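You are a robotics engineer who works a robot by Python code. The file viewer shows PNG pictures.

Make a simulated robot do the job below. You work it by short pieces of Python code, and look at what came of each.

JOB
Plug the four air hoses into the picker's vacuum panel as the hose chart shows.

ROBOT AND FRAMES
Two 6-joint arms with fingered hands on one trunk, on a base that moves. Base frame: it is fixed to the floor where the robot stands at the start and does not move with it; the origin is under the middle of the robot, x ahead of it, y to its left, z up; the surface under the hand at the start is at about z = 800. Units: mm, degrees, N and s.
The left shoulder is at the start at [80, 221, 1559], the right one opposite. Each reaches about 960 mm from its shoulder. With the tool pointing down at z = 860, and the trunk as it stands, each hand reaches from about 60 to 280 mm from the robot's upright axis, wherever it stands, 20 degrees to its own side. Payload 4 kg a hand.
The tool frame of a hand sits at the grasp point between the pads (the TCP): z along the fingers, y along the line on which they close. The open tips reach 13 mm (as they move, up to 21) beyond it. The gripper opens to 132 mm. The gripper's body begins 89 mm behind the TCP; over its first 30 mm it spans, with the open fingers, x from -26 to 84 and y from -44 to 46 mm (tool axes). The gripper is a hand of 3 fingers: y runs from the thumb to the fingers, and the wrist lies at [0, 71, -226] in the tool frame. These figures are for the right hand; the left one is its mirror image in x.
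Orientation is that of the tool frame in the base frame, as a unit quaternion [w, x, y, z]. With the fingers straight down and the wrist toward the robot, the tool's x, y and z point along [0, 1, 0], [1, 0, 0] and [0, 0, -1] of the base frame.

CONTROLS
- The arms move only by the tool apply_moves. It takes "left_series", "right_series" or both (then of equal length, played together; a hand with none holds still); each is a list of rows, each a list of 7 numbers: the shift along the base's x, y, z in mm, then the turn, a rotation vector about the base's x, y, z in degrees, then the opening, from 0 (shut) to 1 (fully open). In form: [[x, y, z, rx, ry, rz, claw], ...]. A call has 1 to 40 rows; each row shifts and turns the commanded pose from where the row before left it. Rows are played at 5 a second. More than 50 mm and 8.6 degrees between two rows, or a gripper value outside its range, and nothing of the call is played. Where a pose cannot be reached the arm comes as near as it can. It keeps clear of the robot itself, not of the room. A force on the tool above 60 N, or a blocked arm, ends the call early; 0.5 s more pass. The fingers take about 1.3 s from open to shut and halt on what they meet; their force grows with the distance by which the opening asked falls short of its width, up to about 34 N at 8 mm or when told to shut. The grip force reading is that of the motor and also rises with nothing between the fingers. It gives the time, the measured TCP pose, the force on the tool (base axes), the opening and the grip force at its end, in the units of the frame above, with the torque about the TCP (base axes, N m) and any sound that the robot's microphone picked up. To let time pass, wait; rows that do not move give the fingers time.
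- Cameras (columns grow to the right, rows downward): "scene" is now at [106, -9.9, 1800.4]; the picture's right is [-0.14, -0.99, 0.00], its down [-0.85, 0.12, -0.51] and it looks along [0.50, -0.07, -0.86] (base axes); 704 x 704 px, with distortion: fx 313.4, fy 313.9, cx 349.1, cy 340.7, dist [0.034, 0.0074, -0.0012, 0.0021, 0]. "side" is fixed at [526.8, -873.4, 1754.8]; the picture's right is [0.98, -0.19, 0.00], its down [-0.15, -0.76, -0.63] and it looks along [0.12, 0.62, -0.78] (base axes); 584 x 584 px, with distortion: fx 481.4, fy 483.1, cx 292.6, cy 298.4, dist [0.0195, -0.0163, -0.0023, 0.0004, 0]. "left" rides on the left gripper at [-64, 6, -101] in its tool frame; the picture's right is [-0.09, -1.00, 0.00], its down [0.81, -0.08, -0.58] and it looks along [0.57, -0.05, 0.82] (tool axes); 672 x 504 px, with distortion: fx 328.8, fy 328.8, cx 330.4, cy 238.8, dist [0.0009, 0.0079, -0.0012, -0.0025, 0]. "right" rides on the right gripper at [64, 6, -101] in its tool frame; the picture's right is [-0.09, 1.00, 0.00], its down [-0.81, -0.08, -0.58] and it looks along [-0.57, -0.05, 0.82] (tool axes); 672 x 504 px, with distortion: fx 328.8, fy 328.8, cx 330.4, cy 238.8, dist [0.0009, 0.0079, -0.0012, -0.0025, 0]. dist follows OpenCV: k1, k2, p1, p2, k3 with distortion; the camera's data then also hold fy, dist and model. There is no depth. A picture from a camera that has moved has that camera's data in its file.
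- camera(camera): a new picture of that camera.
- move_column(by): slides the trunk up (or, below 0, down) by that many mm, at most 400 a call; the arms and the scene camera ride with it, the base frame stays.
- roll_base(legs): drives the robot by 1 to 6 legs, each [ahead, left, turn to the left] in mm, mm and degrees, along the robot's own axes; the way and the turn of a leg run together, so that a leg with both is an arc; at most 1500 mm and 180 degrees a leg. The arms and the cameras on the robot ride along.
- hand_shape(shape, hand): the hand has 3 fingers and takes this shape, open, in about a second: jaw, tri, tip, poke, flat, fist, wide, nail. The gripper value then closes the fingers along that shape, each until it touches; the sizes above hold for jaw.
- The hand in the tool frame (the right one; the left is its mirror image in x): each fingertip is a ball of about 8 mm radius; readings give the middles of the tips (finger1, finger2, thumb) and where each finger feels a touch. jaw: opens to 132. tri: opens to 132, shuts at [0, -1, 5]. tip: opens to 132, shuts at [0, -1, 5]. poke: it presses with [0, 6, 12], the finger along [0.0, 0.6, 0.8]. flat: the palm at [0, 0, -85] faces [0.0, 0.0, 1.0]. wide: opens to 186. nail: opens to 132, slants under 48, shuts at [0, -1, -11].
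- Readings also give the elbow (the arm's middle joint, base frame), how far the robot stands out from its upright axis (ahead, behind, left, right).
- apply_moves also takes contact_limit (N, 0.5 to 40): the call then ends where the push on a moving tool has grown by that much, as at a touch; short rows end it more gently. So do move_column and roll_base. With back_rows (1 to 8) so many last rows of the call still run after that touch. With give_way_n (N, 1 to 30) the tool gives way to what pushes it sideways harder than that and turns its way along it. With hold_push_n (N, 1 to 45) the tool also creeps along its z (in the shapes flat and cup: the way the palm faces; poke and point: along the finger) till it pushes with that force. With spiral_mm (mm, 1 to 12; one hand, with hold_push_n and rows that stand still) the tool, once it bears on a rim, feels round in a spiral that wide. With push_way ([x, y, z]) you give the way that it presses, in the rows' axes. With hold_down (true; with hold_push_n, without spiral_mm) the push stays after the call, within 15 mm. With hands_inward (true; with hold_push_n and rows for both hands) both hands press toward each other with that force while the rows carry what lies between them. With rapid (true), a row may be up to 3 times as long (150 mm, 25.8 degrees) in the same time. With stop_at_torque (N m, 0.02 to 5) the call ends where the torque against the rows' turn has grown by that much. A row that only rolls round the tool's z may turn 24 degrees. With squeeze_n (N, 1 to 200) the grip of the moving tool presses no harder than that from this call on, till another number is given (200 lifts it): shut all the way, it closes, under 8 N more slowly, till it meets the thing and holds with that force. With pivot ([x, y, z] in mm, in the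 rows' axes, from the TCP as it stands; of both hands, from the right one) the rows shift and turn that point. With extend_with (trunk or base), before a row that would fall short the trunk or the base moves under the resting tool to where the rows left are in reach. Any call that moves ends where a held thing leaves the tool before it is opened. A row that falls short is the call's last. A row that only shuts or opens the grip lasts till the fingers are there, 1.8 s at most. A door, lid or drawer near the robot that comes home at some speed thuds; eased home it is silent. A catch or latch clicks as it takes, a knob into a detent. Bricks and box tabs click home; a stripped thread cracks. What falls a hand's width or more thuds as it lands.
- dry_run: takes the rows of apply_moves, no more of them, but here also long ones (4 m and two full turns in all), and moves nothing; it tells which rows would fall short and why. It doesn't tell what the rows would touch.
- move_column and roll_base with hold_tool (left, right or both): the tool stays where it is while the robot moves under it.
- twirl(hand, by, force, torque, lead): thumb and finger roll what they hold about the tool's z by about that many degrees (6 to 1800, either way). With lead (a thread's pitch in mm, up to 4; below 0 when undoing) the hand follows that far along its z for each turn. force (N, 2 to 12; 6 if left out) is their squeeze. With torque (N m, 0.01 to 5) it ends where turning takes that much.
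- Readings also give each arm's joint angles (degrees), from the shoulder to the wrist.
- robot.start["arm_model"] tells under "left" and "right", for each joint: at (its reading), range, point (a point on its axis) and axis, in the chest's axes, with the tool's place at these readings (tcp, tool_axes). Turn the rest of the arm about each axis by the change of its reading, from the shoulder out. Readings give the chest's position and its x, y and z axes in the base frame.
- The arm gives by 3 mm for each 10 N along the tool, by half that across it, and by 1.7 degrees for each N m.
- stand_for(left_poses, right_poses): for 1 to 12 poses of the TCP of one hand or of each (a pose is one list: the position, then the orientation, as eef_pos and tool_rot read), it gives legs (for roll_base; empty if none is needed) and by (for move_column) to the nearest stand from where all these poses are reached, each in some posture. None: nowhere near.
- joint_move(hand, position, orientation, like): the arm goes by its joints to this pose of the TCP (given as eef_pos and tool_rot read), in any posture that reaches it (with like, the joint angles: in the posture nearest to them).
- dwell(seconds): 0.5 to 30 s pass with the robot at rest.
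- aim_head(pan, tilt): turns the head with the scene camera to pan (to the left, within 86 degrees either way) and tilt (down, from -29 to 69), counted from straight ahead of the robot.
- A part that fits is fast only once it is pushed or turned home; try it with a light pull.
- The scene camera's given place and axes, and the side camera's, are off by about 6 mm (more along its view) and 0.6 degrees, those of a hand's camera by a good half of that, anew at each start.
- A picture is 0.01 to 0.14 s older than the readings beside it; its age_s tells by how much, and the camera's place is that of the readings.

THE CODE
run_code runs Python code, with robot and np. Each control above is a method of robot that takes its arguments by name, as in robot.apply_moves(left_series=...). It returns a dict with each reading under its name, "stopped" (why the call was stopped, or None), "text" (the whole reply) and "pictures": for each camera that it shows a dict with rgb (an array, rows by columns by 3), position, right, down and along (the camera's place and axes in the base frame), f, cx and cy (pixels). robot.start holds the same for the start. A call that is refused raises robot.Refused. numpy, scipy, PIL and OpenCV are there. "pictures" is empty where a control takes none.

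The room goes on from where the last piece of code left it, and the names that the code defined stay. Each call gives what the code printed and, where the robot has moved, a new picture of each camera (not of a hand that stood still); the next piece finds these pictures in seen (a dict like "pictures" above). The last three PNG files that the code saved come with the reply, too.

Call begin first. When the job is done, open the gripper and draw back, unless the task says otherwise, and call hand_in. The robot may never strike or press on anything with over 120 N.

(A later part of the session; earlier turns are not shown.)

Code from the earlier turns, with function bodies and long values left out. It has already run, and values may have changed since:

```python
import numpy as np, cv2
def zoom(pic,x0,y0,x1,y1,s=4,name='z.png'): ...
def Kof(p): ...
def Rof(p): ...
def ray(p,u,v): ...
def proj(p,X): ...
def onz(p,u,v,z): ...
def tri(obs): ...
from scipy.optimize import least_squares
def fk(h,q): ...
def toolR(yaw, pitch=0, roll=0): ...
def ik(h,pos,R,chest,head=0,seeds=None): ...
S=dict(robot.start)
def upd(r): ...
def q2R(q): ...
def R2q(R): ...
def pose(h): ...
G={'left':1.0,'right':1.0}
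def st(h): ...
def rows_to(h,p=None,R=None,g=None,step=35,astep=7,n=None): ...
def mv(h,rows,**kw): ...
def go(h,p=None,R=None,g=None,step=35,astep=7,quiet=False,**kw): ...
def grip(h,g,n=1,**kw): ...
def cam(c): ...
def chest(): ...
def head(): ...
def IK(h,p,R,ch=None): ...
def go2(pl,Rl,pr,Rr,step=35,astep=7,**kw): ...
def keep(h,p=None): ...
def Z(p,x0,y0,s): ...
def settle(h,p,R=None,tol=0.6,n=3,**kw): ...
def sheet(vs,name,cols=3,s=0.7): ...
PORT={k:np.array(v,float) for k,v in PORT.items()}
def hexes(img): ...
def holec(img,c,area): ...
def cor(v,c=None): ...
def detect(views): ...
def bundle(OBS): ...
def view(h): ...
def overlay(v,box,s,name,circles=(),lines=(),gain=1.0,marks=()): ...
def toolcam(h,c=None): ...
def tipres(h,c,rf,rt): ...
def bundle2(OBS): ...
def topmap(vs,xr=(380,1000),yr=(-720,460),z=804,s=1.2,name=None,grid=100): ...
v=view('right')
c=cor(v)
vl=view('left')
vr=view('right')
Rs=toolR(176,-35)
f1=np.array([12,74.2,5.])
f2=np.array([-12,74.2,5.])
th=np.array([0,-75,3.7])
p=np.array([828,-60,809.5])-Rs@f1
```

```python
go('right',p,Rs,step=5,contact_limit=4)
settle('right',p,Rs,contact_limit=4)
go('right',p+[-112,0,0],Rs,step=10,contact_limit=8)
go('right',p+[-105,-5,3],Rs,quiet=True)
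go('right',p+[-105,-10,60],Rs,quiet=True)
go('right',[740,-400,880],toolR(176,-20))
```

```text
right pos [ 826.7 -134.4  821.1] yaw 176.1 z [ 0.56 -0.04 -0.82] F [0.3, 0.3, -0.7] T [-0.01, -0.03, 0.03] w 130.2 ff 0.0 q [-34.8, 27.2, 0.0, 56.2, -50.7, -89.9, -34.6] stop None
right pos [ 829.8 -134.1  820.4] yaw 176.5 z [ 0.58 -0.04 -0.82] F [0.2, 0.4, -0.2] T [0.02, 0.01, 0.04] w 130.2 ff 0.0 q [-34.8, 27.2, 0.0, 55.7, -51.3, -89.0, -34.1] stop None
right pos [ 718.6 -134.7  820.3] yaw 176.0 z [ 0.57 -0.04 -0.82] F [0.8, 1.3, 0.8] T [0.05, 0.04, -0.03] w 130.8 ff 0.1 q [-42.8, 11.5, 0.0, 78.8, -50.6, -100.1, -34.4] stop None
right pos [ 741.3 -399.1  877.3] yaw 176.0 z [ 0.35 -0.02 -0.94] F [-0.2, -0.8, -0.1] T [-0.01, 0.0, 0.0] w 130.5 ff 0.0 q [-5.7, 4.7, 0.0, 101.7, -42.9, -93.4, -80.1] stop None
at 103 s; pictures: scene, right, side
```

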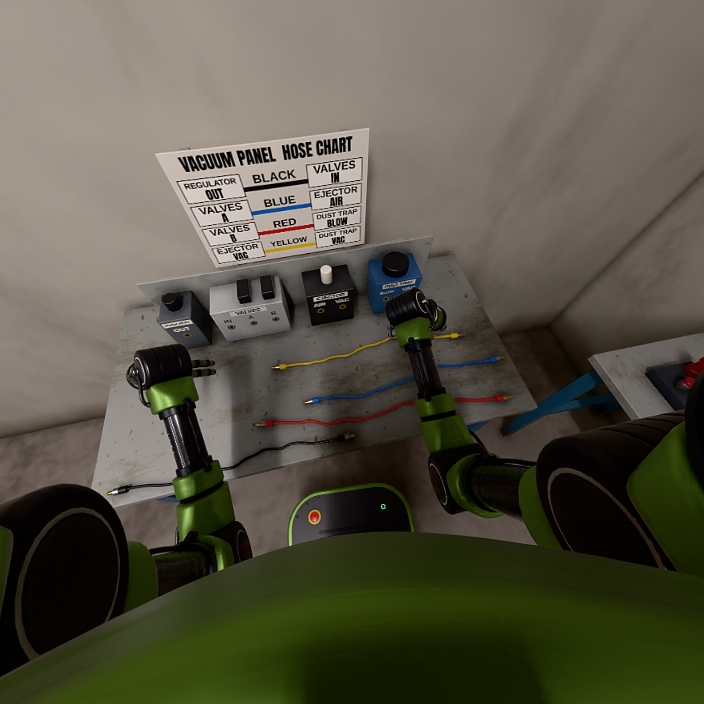

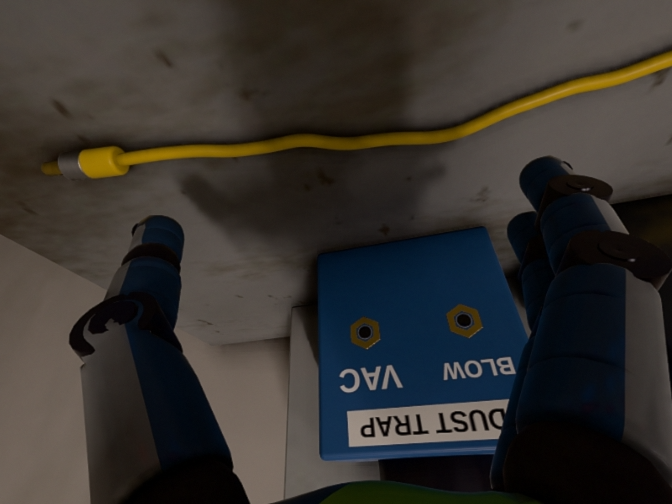

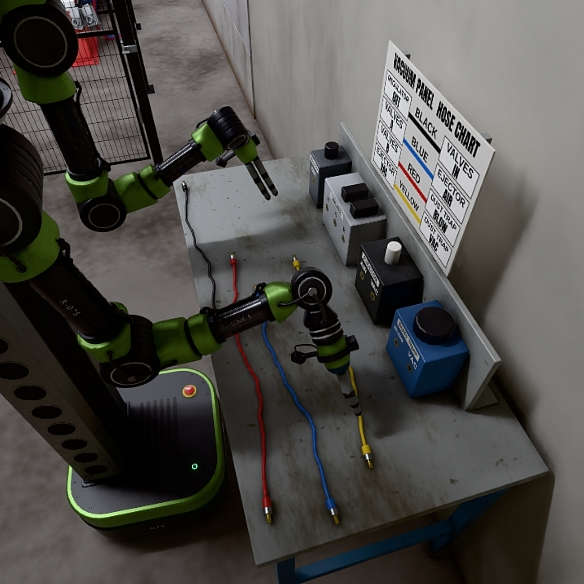

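```python
def arm(h,p,R,bx,by,hd,cz):
    # vectorised: returns q1,q2,q3,|q5|,elbow z
    sg=1 if h=='left' else -1
    W=np.array(p)+R@np.array([0,71,-226.]); a6=R@np.array([0,-0.636,0.772])
    c,s=np.cos(np.radians(hd)),np.sin(np.radians(hd))
    sx=bx+c*77-s*sg*220.8; sy=by+s*77+c*sg*220.8
    dx,dy,dz=W[0]-sx,W[1]-sy,cz-W[2]
    r=np.hypot(dx,dy);az=np.arctan2(dy,dx);D=np.hypot(r,dz);L1,L2=377,344.2
    ce=(D**2-L1**2-L2**2)/(2*L1*L2);ok=np.abs(ce)<1;e=np.arccos(np.clip(ce,-1,1))
    a1=np.arctan2(r,dz)-np.arctan2(L2*np.sin(e),L1+L2*np.cos(e))
    q2=np.degrees(a1)-6;q3=np.degrees(e)+12.1;f=np.radians(q2+q3+0.2)
    q5=np.degrees(np.arccos(np.sin(f)*(np.cos(az)*a6[0]+np.sin(az)*a6[1])-np.cos(f)*a6[2]))
    q1=(np.degrees(az)-hd)
    m=np.minimum(np.minimum(115-q5,(q3-22)/2.),np.minimum(140-q3,80-np.abs(q1)))
    m=np.minimum(m,(cz-L1*np.cos(a1)-960)/5)
    return np.where(ok,m,-99),q1,q2,q3,q5
def stand(poses,hd=None,near=True,cap=8,xr=(-150,260),yr=(-330,100),fixbase=False):
    b=S['robot x, y, heading'];hd=b[2] if hd is None else hd
    if fixbase: BX,BY,CZ=np.meshgrid([b[0]],[b[1]],np.arange(1250,1585,5.),indexing='ij')
    else: BX,BY,CZ=np.meshgrid(np.arange(xr[0],xr[1]+1,10.),np.arange(yr[0],yr[1]+1,10.),np.arange(1250,1585,10.),indexing='ij')
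    M=np.min([arm(h,p,R,BX,BY,hd,CZ)[0] for h,p,R in poses],0)
    sc=np.minimum(M,cap)-(np.hypot(BX-b[0],BY-b[1])*0.004+np.abs(CZ-chest()[2])*0.001 if near else 0)
    i=np.unravel_index(np.argmax(sc),sc.shape)
    print('stand',BX[i],BY[i],hd,CZ[i],'margin %.1f'%M[i],[np.round(np.array(arm(h,p,R,BX[i],BY[i],hd,CZ[i]),float)).tolist() for h,p,R in poses])
    return BX[i],BY[i],CZ[i]
def now(h,p,R):
    b=S['robot x, y, heading'];return np.round(np.array(arm(h,p,R,b[0],b[1],b[2],chest()[2]),float))
print(now('right',*pose('right')),S['right_joint angles'])
PA=5.7;NRM=np.array([np.cos(np.radians(PA)),np.sin(np.radians(PA)),0]);LAT=np.array([-NRM[1],NRM[0],0])
pkR=('right',[748,-534,815],toolR(90,-8));pkL=('left',[712,-5,815],toolR(95,8))
inR=('right',PORT['dVAC']-21*NRM,toolR(185.7,-8));inL=('left',PORT['eVAC']-21*NRM,toolR(5.7,8))
stand([pkR]);stand([pkL]);stand([pkR,pkL]);stand([inR]);stand([inL]);stand([inR,inL]);stand([pkR,inR]);stand([pkL,inL]);
```

```text
[ 14.   6.   5. 100.  93.] [-5.7, 4.7, 0.0, 101.7, -42.9, -93.4, -80.1]
stand 230.0 -150.0 0.3 1500.0 margin 8.6 [[9.0, -15.0, 30.0, 39.0, 106.0]]
stand 210.0 -140.0 0.3 1520.0 margin 8.1 [[8.0, -13.0, 28.0, 38.0, 107.0]]
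stand 260.0 -310.0 0.3 1550.0 margin 8.2 [[8.0, 3.0, 25.0, 38.0, 103.0], [8.0, 7.0, 18.0, 49.0, 107.0]]
stand 180.0 -150.0 0.3 1400.0 margin 23.8 [[24.0, 3.0, 28.0, 70.0, 89.0]]
stand 180.0 -150.0 0.3 1360.0 margin 8.1 [[8.0, -32.0, 49.0, 40.0, 107.0]]
stand 180.0 -150.0 0.3 1360.0 margin 8.1 [[18.0, 3.0, 29.0, 75.0, 94.0], [8.0, -32.0, 49.0, 40.0, 107.0]]
stand 230.0 -150.0 0.3 1500.0 margin 8.6 [[9.0, -15.0, 30.0, 39.0, 106.0], [21.0, 4.0, 20.0, 65.0, 79.0]]
stand 250.0 -250.0 0.3 1550.0 margin 8.1 [[8.0, -0.0, 19.0, 47.0, 107.0], [8.0, -27.0, 32.0, 38.0, 89.0]]
at 103 s; pictures: none, as the robot has not moved
```

```python
def base_to(x,y,cz=None,hd=None,**kw):
    b=S['robot x, y, heading'];hd=b[2] if hd is None else hd
    if cz is not None and cz>chest()[2]+3: upd(robot.move_column(by=float(cz-chest()[2]),**kw))
    c,s=np.cos(np.radians(b[2])),np.sin(np.radians(b[2]));dx,dy=x-b[0],y-b[1]
    if np.hypot(dx,dy)>5 or abs(hd-b[2])>1:
        upd(robot.roll_base(legs=[[float(c*dx+s*dy),float(-s*dx+c*dy),float(hd-b[2])]],**kw))
        if S['stopped']: print('BASE STOP',S['stopped'])
    if cz is not None and cz<chest()[2]-3: upd(robot.move_column(by=float(cz-chest()[2]),**kw))
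    print('base',S['robot x, y, heading'],S['chest position'],S['stopped'])
def check(h,p=None,R=None,**kw):
    t=robot.dry_run(**{h+'_series':rows_to(h,p,R,**kw)})['text'];print(t.split('\n')[0]);return 'fall short' not in t.split('\n')[0]
go('right',[700,-450,860],toolR(150,-15),g=0.3,quiet=True)
base_to(230,-150,1500)
st('left');st('right')
check('right',[748,-534,850],toolR(90,-8))
```

```text
base [228.2, -152.7, 0.4] [229.5, -150.1, 1498.3] None
left pos [ 706.4  232.1 1024.3] yaw 5.1 z [ 0.42  0.04 -0.91] F [0.2, -0.4, -0.5] T [-0.03, 0.01, -0.02] w 131.9 ff 0.0 q [14.3, -6.6, 0.0, 121.4, -35.4, -84.3, -96.9] stop None
right pos [ 746.4 -454.1  958.4] yaw 150.2 z [ 0.23 -0.13 -0.96] F [0.3, -0.5, 0.5] T [0.0, -0.03, -0.01] w 40.7 ff 0.1 q [-0.7, 6.4, 0.0, 97.8, -44.2, -109.7, -67.1] stop None
right hand would fall short: row 4, 5, 6, 7, 8 (row 4: joint 5 at its end (1 is at the shoulder); short by 14.0 mm and 7.0 degrees; the last pose is in reach with the trunk moved by 50.0 mm; with extend_with the robot looks for a place from which the rows are in reach)
at 108 s; pictures: scene, right, left, side
```

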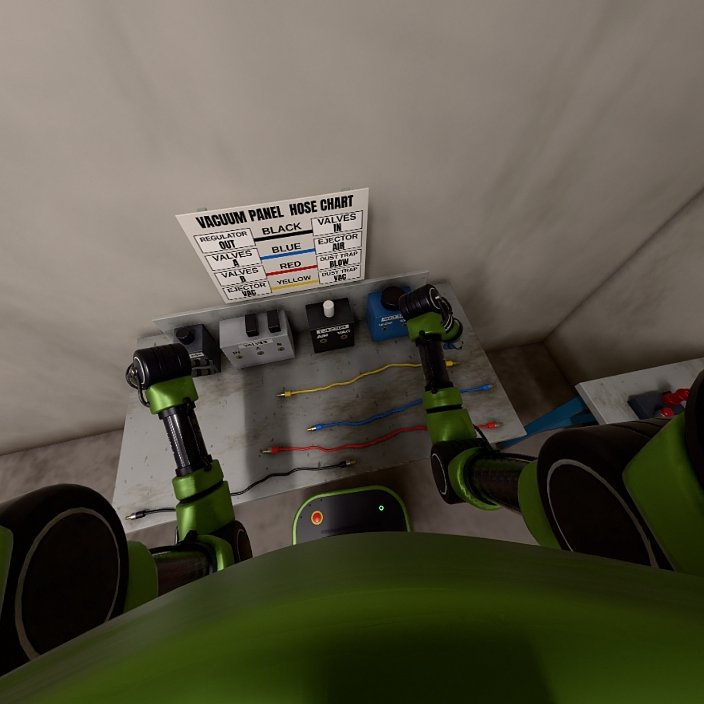

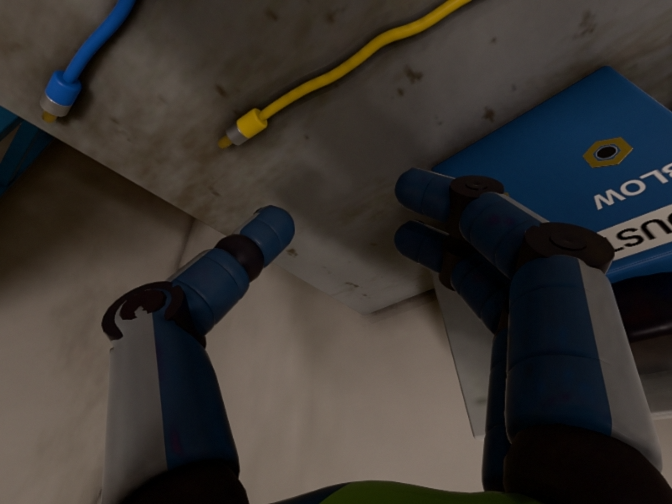

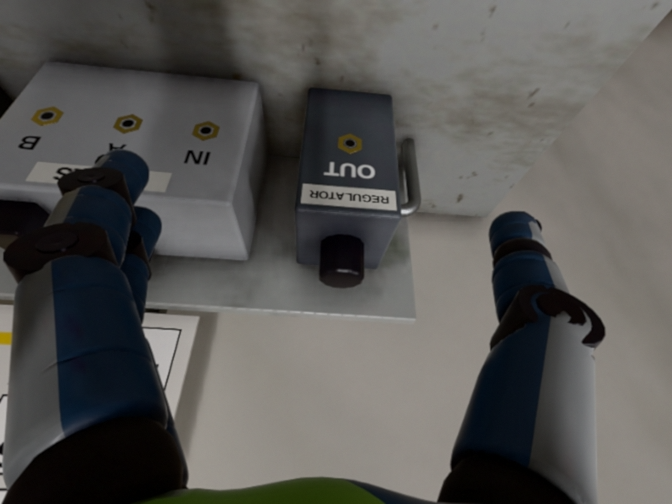

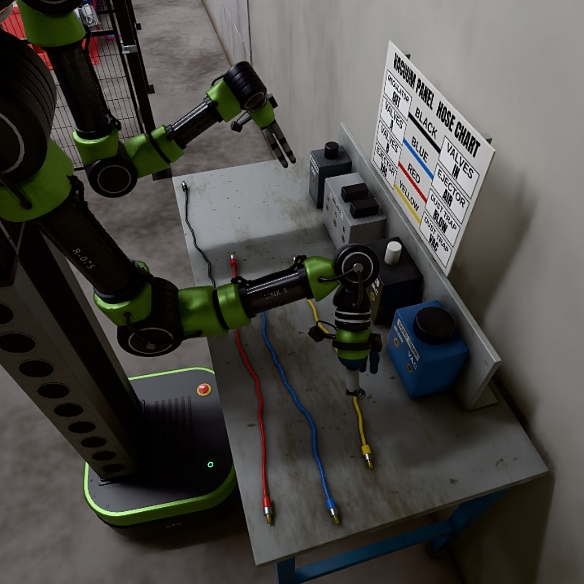

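```python
for z in [815,825,838]: print(now('right',[748,-534,z],toolR(90,-8)))
go('right',[748,-534,840],toolR(150,-8))
upd(robot.move_column(by=12,hold_tool='right'))
if check('right',[748,-534,836],toolR(90,-8)): go('right',[748,-534,836],toolR(90,-8))
upd(robot.dwell(seconds=0.6));st('right')
v=view('right')
def plug_lines(tip,ax):
    tip=np.array(tip,float);ax=np.array(ax,float)/np.linalg.norm(ax);a=np.cross(ax,[0,0,1.]);a/=np.linalg.norm(a);b=np.cross(ax,a)
    t=np.linspace(0,2*np.pi,40)[:,None];cir=a*np.cos(t)+b*np.sin(t)
    return [tip-ax*s+r*cir for s,r in [(0,1.5),(2.5,4),(15,8),(27,8),(45,8)]]
overlay(v,(260,110,440,270),6,'a.png',lines=plug_lines([748,-570,808],[0,-1,0]),gain=1.6);
```

```text
[  8. -15.  30.  40. 107.]
[  6. -15.  28.  44. 109.]
[  2. -15.  27.  48. 113.]
right pos [ 750.2 -533.   838. ] yaw 150.4 z [ 0.12 -0.07 -0.99] F [0.9, -0.2, -0.7] T [-0.01, 0.0, -0.01] w 40.7 ff 0.1 q [11.4, 12.6, 0.0, 70.8, -40.0, -91.2, -66.2] stop None
every row is in reach
right pos [ 746.7 -534.9  835.9] yaw 89.5 z [-0.   -0.14 -0.99] F [-0.1, 0.8, 0.0] T [-0.01, 0.0, 0.01] w 40.7 ff 0.1 q [15.0, 26.8, 0.0, 47.0, -16.6, -111.0, -11.8] stop None
right pos [ 746.7 -534.8  836. ] yaw 89.7 z [-0.   -0.14 -0.99] F [-0.4, 0.8, -0.8] T [0.01, 0.01, -0.01] w 40.7 ff 0.1 q [15.0, 26.8, 0.0, 47.0, -16.6, -111.0, -11.9] stop None
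at 114 s; pictures: scene, right, left, side, a.png
```

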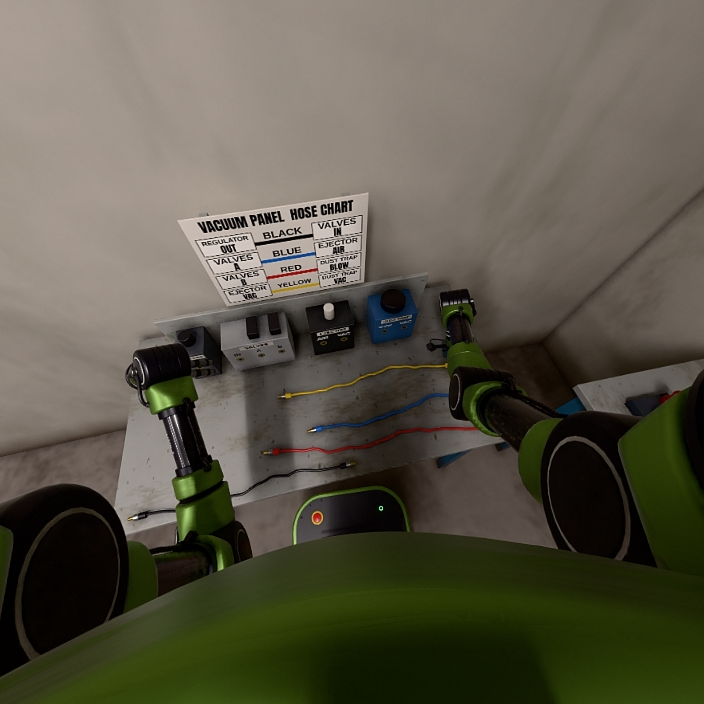

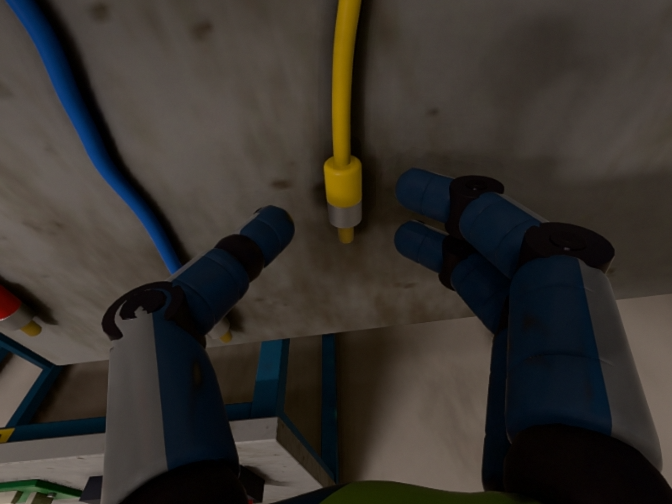

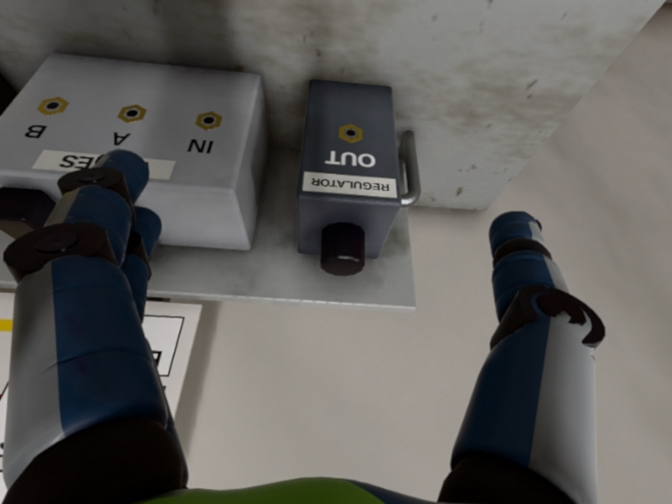

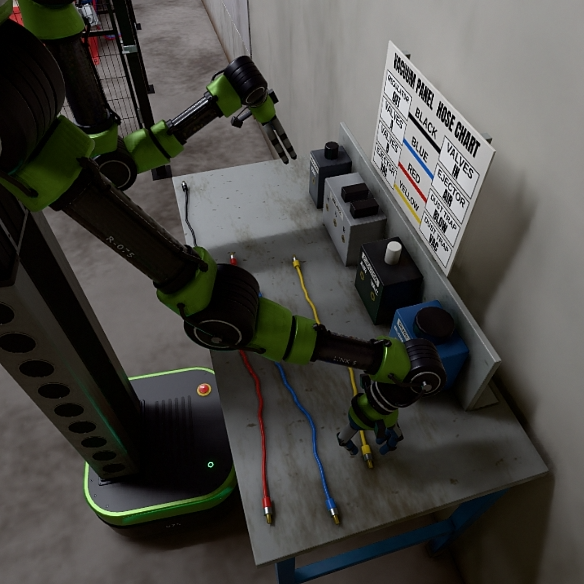

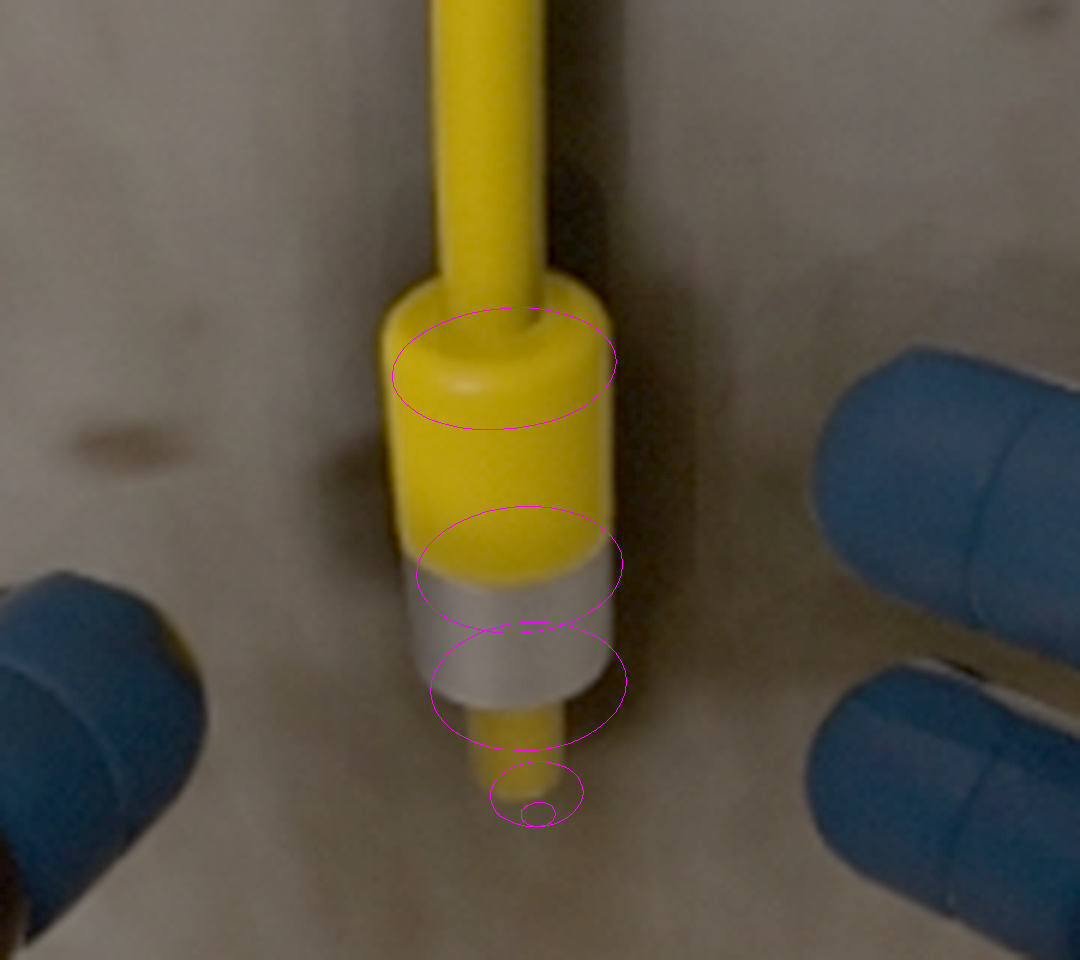

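```python
def axv(yaw,pit): return np.array([np.cos(np.radians(yaw))*np.cos(np.radians(pit)),np.sin(np.radians(yaw))*np.cos(np.radians(pit)),np.sin(np.radians(pit))])
def plug_res(tip,ax,clicks):
    r=[];a=np.cross(ax,[0,0,1.]);a/=np.linalg.norm(a);b=np.cross(ax,a)
    for kind,(c,u,w) in clicks:
        o,d=ray(c,u,w)
        if kind in('side','nside'):
            n=np.cross(d,ax);n/=np.linalg.norm(n);r.append(abs(n@(tip-o))-(8 if kind=='side' else 3.75))
        elif kind=='tip':
            X=tip-3.3*ax-o;r.append(np.linalg.norm(X-d*(X@d))-3.5)
        else:
            s=float(kind[1:]);C=tip-s*ax   # near side of the rim circle
            t=np.linspace(0,2*np.pi,721)[:,None];N=a*np.cos(t)+b*np.sin(t);Q=C+8*N-o;vis=N@(-d)>-0.05
            Dv=Q-np.outer(Q@d,d);dd=np.linalg.norm(Dv,axis=1);dd[~vis]=1e3;i=np.argmin(dd)
            pa=ax-d*(ax@d);pa/=np.linalg.norm(pa);r.append(dd[i]*np.sign(Dv[i]@pa))
    return np.array(r)
def clk(v,box,s,**kw):
    c=cor(v);return [(k.split('_')[0],(c,box[0]+x/s-.5,box[1]+y/s-.5)) for k,l in kw.items() for x,y in (l if isinstance(l,list) else [l])]
def fit_table(clicks,tip,yaw):
    r=least_squares(lambda x:plug_res(np.array([x[0],x[1],808]),axv(x[2],0),clicks),[tip[0],tip[1],yaw],diff_step=None,x_scale=1,method='lm')
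    print('tip',r.x,'res',r.fun);return np.array([r.x[0],r.x[1],808]),r.x[2]
box=(260,110,440,270)
ck=clk(v,box,6,side=[(381,345),(613,330),(412,650),(613,640)],nside=[(470,740),(564,735)],c27=(510,587),c15=(515,709),tip=(518,802))
tip,yaw=fit_table(ck,[748,-567],-90)
overlay(v,box,6,'a.png',lines=plug_lines(tip,axv(yaw,0)),gain=1.6);
```

```text
tip [ 746.56 -565.9   -91.46] res [0.17 0.17 0.05 0.07 0.17 0.2  0.26 0.3  0.6 ]
at 114 s; pictures: a.png
```

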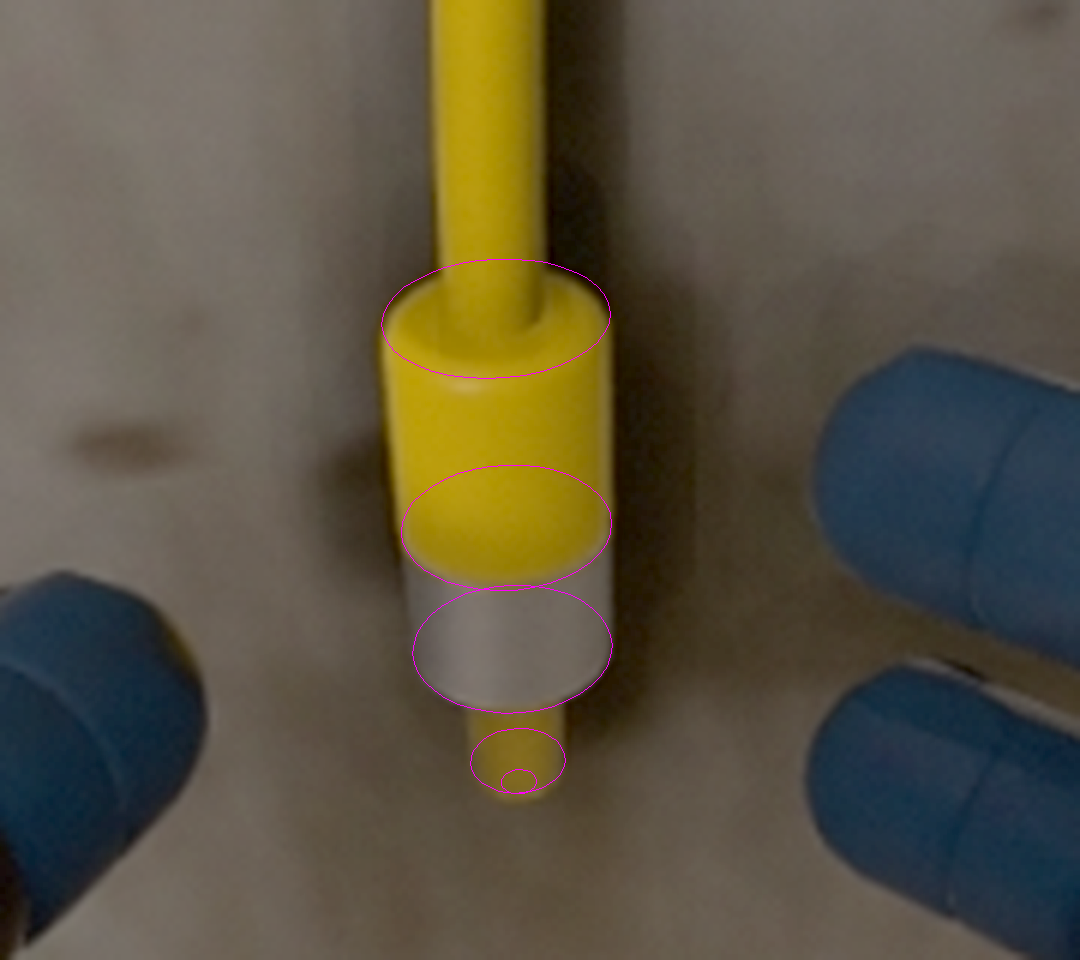

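```python
def plug_lines(tip,ax):
    tip=np.array(tip,float);ax=np.array(ax,float)/np.linalg.norm(ax);a=np.cross(ax,[0,0,1.]);a/=np.linalg.norm(a);b=np.cross(ax,a)
    t=np.linspace(0,2*np.pi,40)[:,None];cir=a*np.cos(t)+b*np.sin(t)
    return [tip-ax*s+r*cir for s,r in [(0,1.5),(2.5,4),(16,8),(28,8),(46,8)]]
def plug_res(tip,ax,clicks):
    r=[];a=np.cross(ax,[0,0,1.]);a/=np.linalg.norm(a);b=np.cross(ax,a)
    for kind,(c,u,w) in clicks:
        o,d=ray(c,u,w)
        if kind in('side','nside'):
            n=np.cross(d,ax);n/=np.linalg.norm(n);r.append(abs(n@(tip-o))-(8.05 if kind=='side' else 4))
        elif kind=='tip':
            X=tip-3.6*ax-o;r.append(np.linalg.norm(X-d*(X@d))-4)
        else:
            s=float(kind[1:]);C=tip-s*ax
            t=np.linspace(0,2*np.pi,1441)[:,None];N=a*np.cos(t)+b*np.sin(t);Q=C+8*N-o;vis=N@(-d)>-0.05
            Dv=Q-np.outer(Q@d,d);dd=np.linalg.norm(Dv,axis=1);dd[~vis]=1e3;i=np.argmin(dd)
            pa=ax-d*(ax@d);pa/=np.linalg.norm(pa);r.append(Dv[i]@pa)
    return np.array(r)
ck=clk(v,box,6,side=[(381,345),(613,330),(412,650),(613,640)],nside=[(470,740),(564,735)],c28=(510,587),c16=(515,709),tip=(518,802))
tip,yaw=fit_table(ck,[748,-567],-90)
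TILT=8
def handR(h,yaw,pit=0,tilt=None):
    t=(TILT if tilt is None else tilt)+pit
    return toolR(yaw+180,-t) if h=='right' else toolR(yaw,t)
def grasp_pose(h,tip,yaw,s=37,tilt=None):
    R=handR(h,yaw,0,tilt);p=tip-s*axv(yaw,0)-R@np.array([0,0,4.5]);p[2]=815;return p,R
def descend(h,p,R):
    go(h,p+[0,0,7],R,g=0.26,step=8,quiet=True);settle(h,p+[0,0,7],R,tol=0.7)
    mv(h,[[0,0,-1.5,0,0,0,G[h]]]*7,contact_limit=2.0);upd(robot.dwell(seconds=0.5));st(h);print(S.get(h+'_touch'))
p,R=grasp_pose('right',tip,yaw);print(p)
descend('right',p,R)
v=view('right');overlay(v,(230,130,470,330),5,'a.png',lines=plug_lines(tip,axv(yaw,0)),gain=1.6);
```

```text
tip [ 746.57 -566.48  -91.43] res [ 0.12  0.12  0.01  0.01 -0.06 -0.06 -0.08 -0.01 -0.1 ]
[ 747.5  -528.87  815.  ]
right pos [ 747.4 -528.5  822.5] yaw 88.7 z [-0.01 -0.14 -0.99] F [0.4, 0.4, -0.1] T [0.0, -0.01, 0.02] w 32.7 ff 0.1 q [14.6, 28.6, 0.0, 41.4, -15.0, -108.0, -9.7] stop None
right pos [ 747.3 -529.4  816.5] yaw 88.7 z [-0.   -0.14 -0.99] F [0.2, 0.1, 1.5] T [0.02, 0.0, 0.03] w 32.9 ff 0.0 q [14.7, 29.6, 0.0, 38.9, -14.9, -106.4, -9.3] stop None
[[15.5, 24.2, 15.7], None, None]
at 118 s; pictures: scene, right, side, a.png
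```

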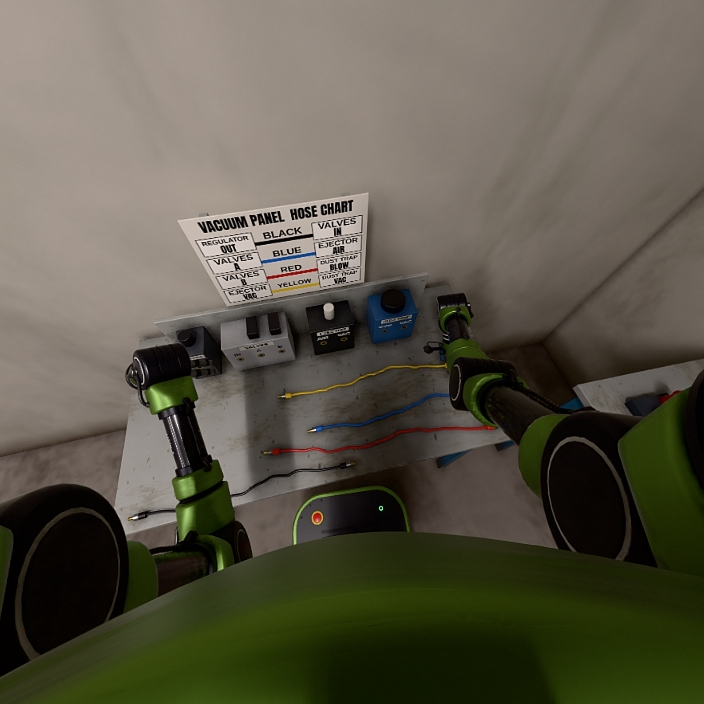

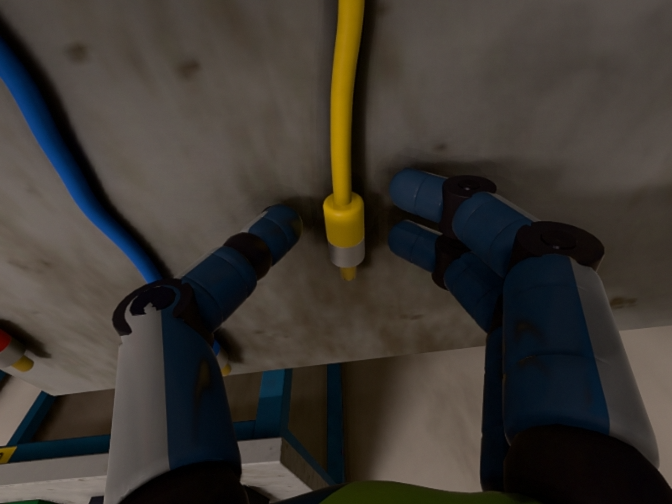

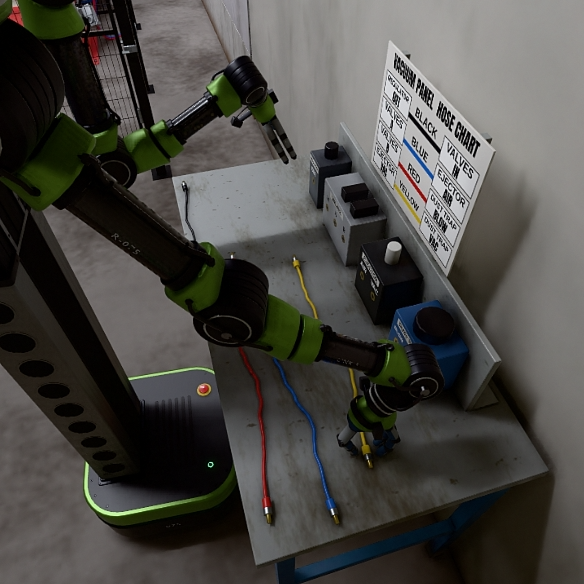

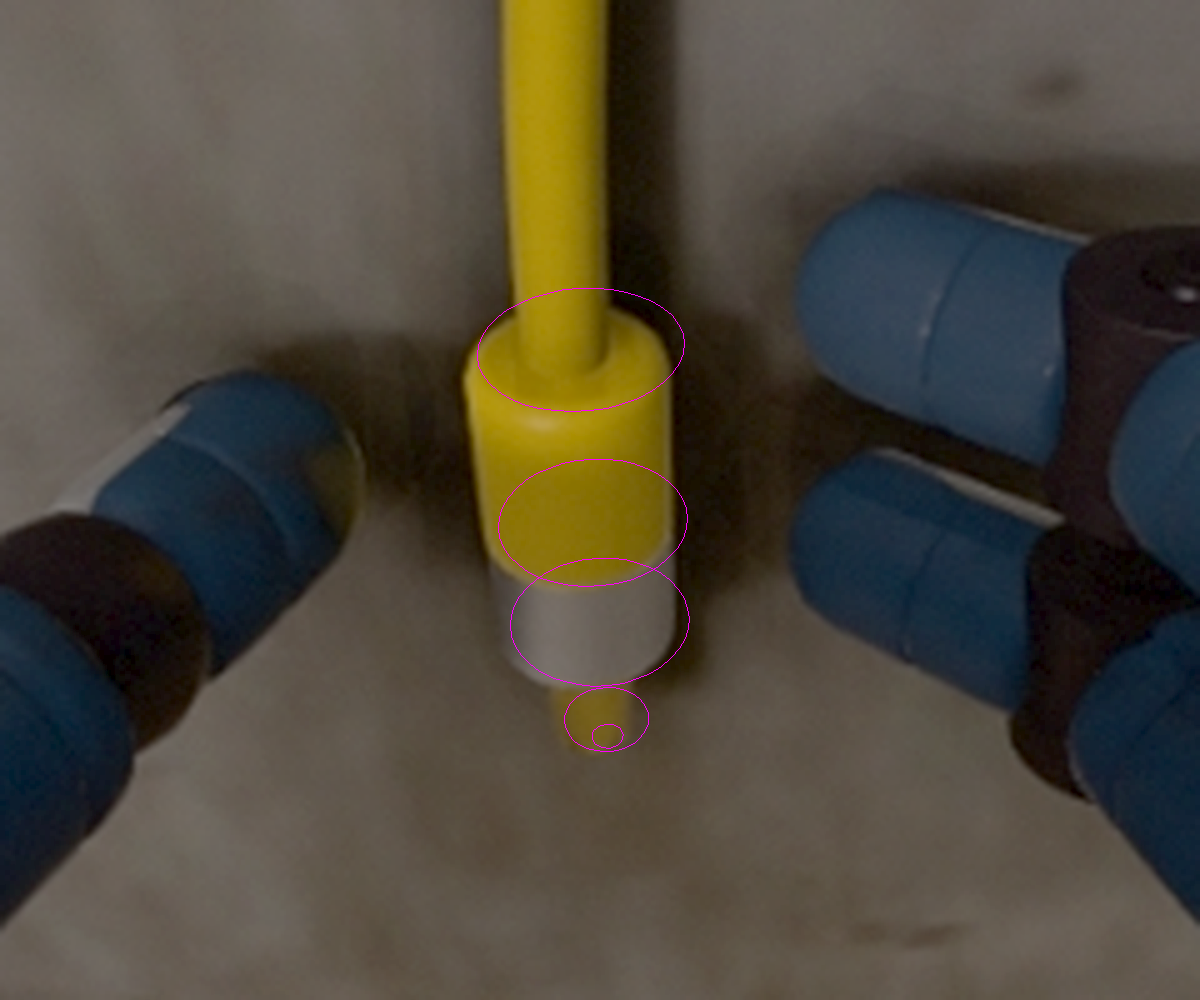

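```python
mv('right',[[0,0,0.4,0,0,0,G['right']]])
r=grip('right',0.0,2);upd(robot.dwell(seconds=0.5));st('right');print(S['right_fingertips'],S.get('right_touch'))
v=view('right');overlay(v,(230,130,470,330),5,'a.png',lines=plug_lines(tip,axv(yaw,0)),gain=1.6);
```

```text
right pos [ 749.8 -528.5  821.4] yaw 88.7 z [-0.   -0.14 -0.99] F [0.0, 1.1, 10.6] T [-0.02, -0.03, 0.03] w 7.8 ff 5.2 q [14.6, 29.6, 0.0, 39.5, -15.0, -106.9, -9.4] stop None
[[12.0, 7.9, 2.8], [-12.0, 10.0, 4.6], [-0.7, -6.9, 1.2]] [[5.6, 7.0, 5.9], [-10.6, 5.9, 8.8], [0.2, -2.5, 7.2]]
at 120 s; pictures: scene, right, side, a.png
```

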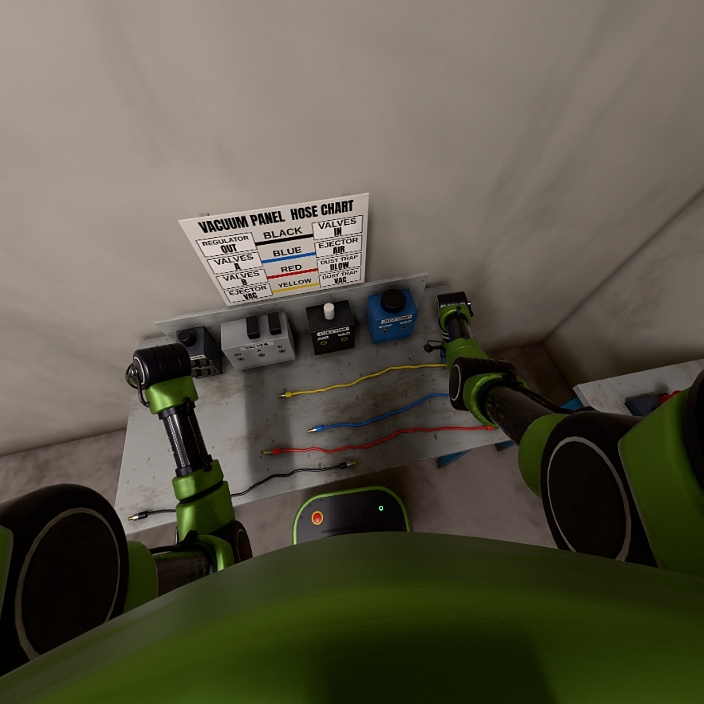

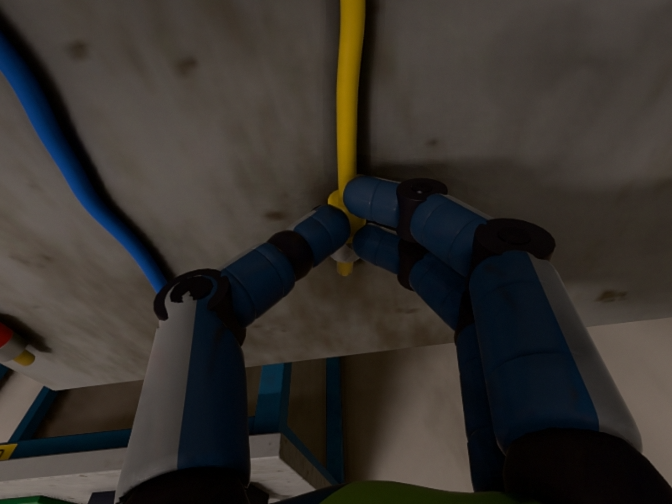

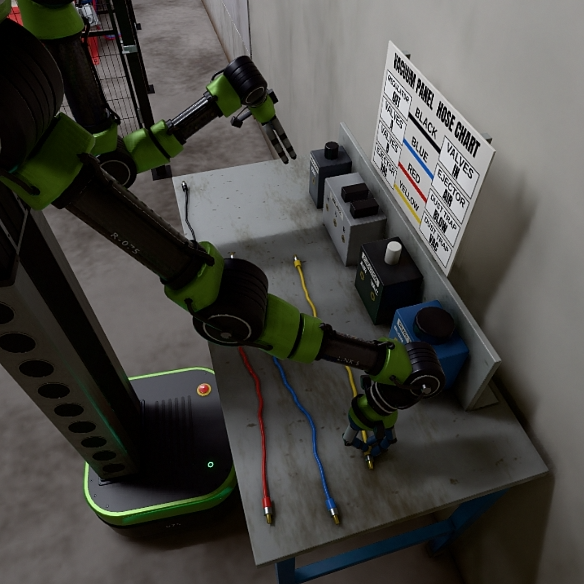

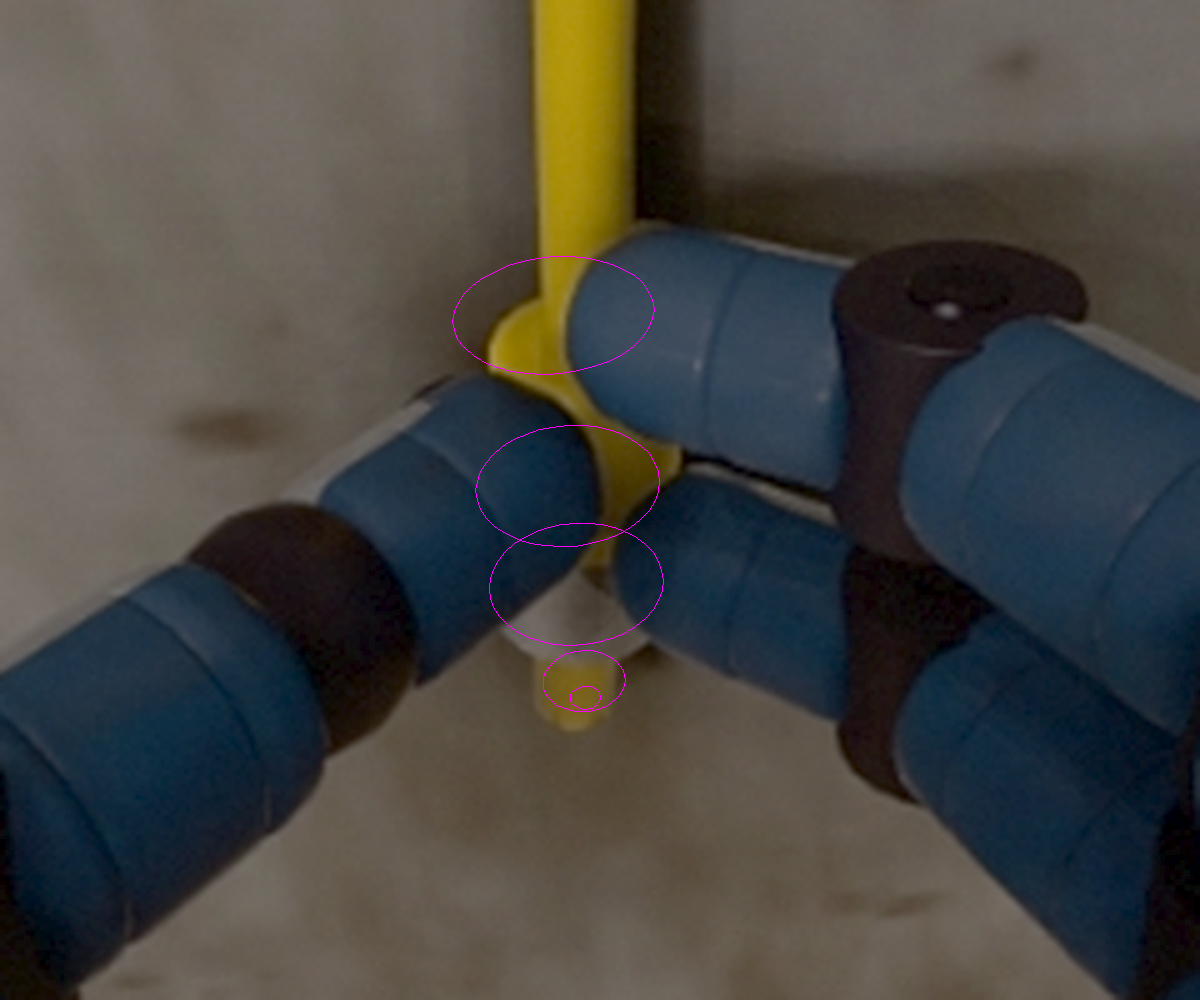

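```python
grip('right',0.28,1)
TILT=2
p,R=grasp_pose('right',tip,yaw)
go('right',p+[0,0,12],R,step=8);upd(robot.dwell(seconds=0.5));st('right')
v=view('right');box=(270,130,420,300);overlay(v,box,6,'a.png',lines=plug_lines(tip,axv(yaw,0)),gain=1.6);
```

```text
right pos [ 744.7 -529.2  822.1] yaw 88.7 z [ 0.01 -0.03 -1.  ] F [-0.9, 0.6, 0.3] T [-0.03, 0.0, 0.03] w 37.1 ff 0.0 q [17.4, 28.7, 0.0, 41.8, -11.9, -108.3, -14.8] stop None
right pos [ 744.5 -529.1  822.3] yaw 88.7 z [ 0.01 -0.03 -1.  ] F [-0.3, 0.7, -0.4] T [0.02, 0.0, 0.01] w 37.1 ff 0.0 q [17.4, 28.6, 0.0, 42.0, -11.9, -108.3, -14.8] stop None
at 124 s; pictures: scene, right, side, a.png
```

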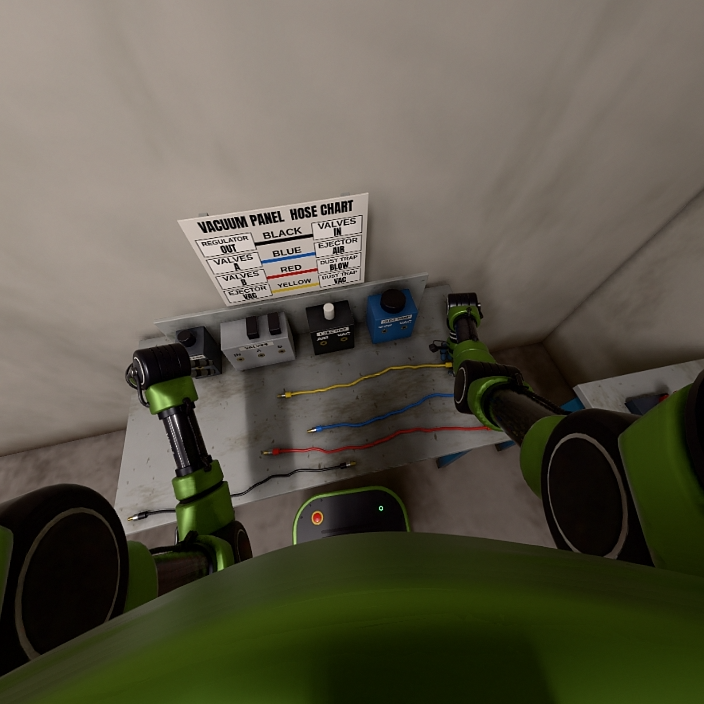

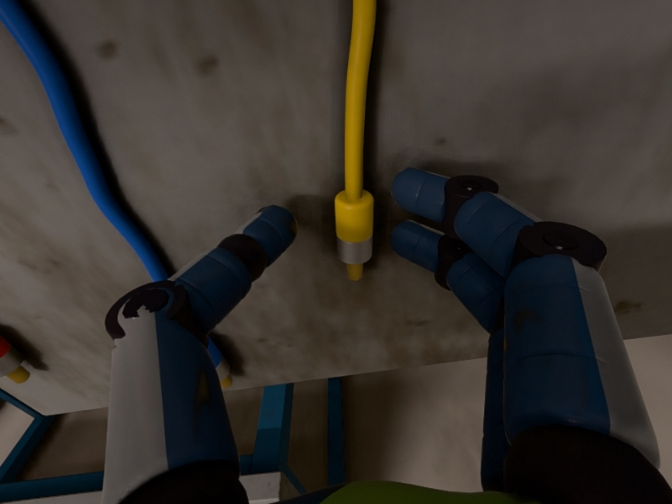

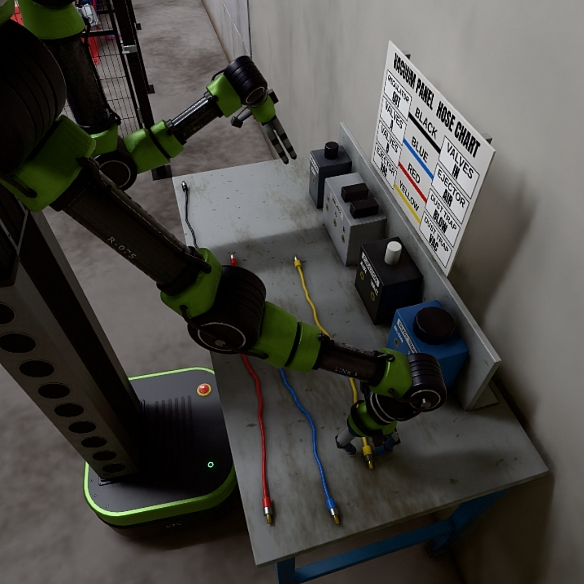

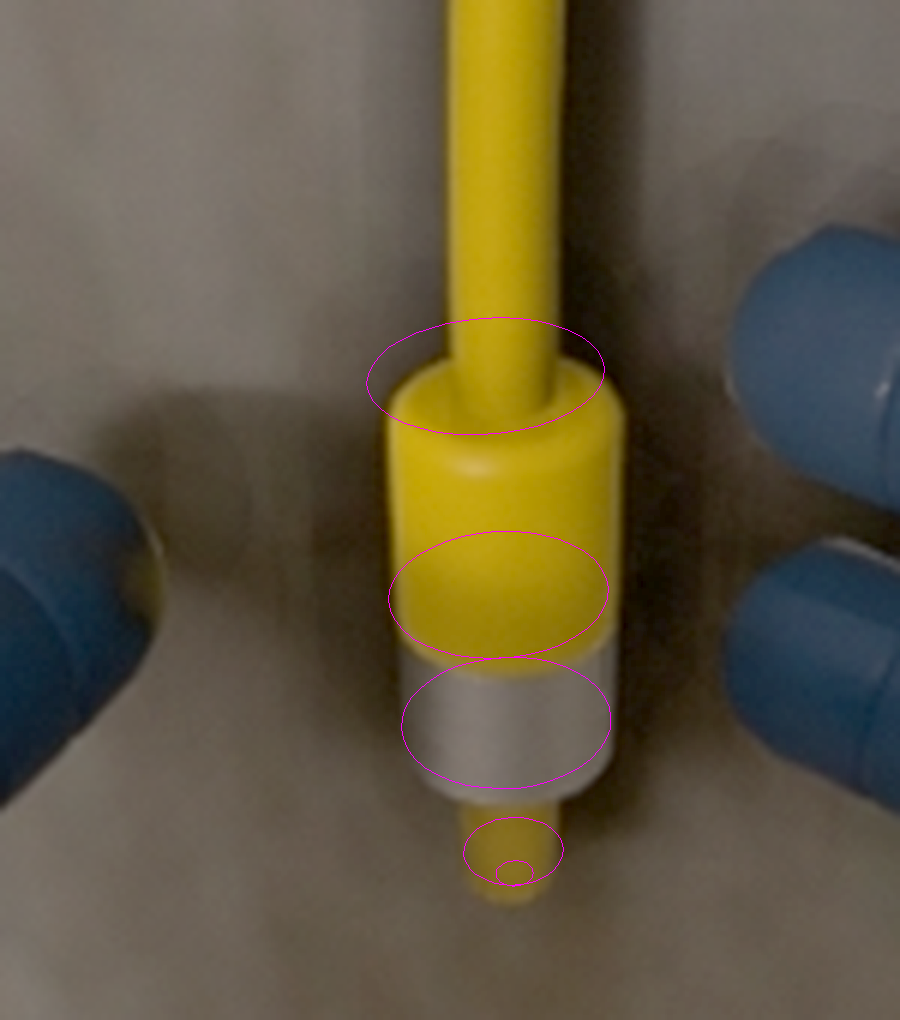

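```python
ck=clk(v,box,6,side=[(388,440),(625,430),(405,720),(616,720)],nside=[(461,830),(560,830)],c28=(508,678),c16=(508,805),tip=(510,905))
tip,yaw=fit_table(ck,tip,yaw)
TILT=1
p,R=grasp_pose('right',tip,yaw,s=36);print(p)
G['right']=0.24
go('right',p+[0,0,4],R,step=8,quiet=True);settle('right',p+[0,0,4],R,tol=0.7)
mv('right',[[0,0,0,0,0,0,G['right']]]*8,hold_push_n=4);st('right');print(S['right_fingertips'],S.get('right_touch'))
G['right']=0
r=mv('right',[[0,0,0,0,0,0,0]]*4,hold_push_n=4,squeeze_n=10);st('right');print(S['right_fingertips'],S.get('right_touch'))
v=view('right');overlay(v,(230,130,470,330),5,'a.png',lines=plug_lines(tip,axv(yaw,0)),gain=1.6);
```

```text
tip [ 746.19 -568.14  -93.47] res [ 0.09  0.06 -0.06  0.03 -0.02 -0.09 -0.11  0.04 -0.07]
[ 748.38 -532.13  815.  ]
right pos [ 748.1 -532.1  818.7] yaw 86.5 z [-0.01 -0.02 -1.  ] F [-0.3, 0.2, 0.0] T [0.0, -0.01, 0.01] w 33.0 ff 0.1 q [17.9, 32.0, 0.0, 35.5, -10.3, -106.4, -12.9] stop None
right pos [ 747.8 -531.8  815.1] yaw 86.4 z [-0.01 -0.02 -1.  ] F [0.1, -0.7, 4.6] T [0.05, 0.0, 0.0] w 30.9 ff 0.1 q [18.0, 33.0, 0.0, 32.6, -10.2, -104.6, -12.7] stop None
[[12.3, 24.8, 5.2], [-12.2, 24.4, 5.4], [0.3, -24.8, 3.7]] [[16.2, 22.4, 13.8], None, [4.6, -27.2, 15.4]]
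right pos [ 747.9 -531.7  815. ] yaw 86.4 z [-0.01 -0.02 -1.  ] F [1.2, 0.5, 2.3] T [-0.01, -0.03, -0.03] w 10.1 ff 9.9 q [18.0, 33.0, 0.0, 32.7, -10.2, -104.7, -12.7] stop None
[[11.9, 13.8, 4.9], [-11.5, 14.2, 4.7], [-1.0, -11.5, 4.2]] [[9.1, 11.6, 9.1], [-11.0, 8.6, 6.3], [-1.1, -4.9, 5.7]]
at 132 s; pictures: scene, right, side, a.png
```

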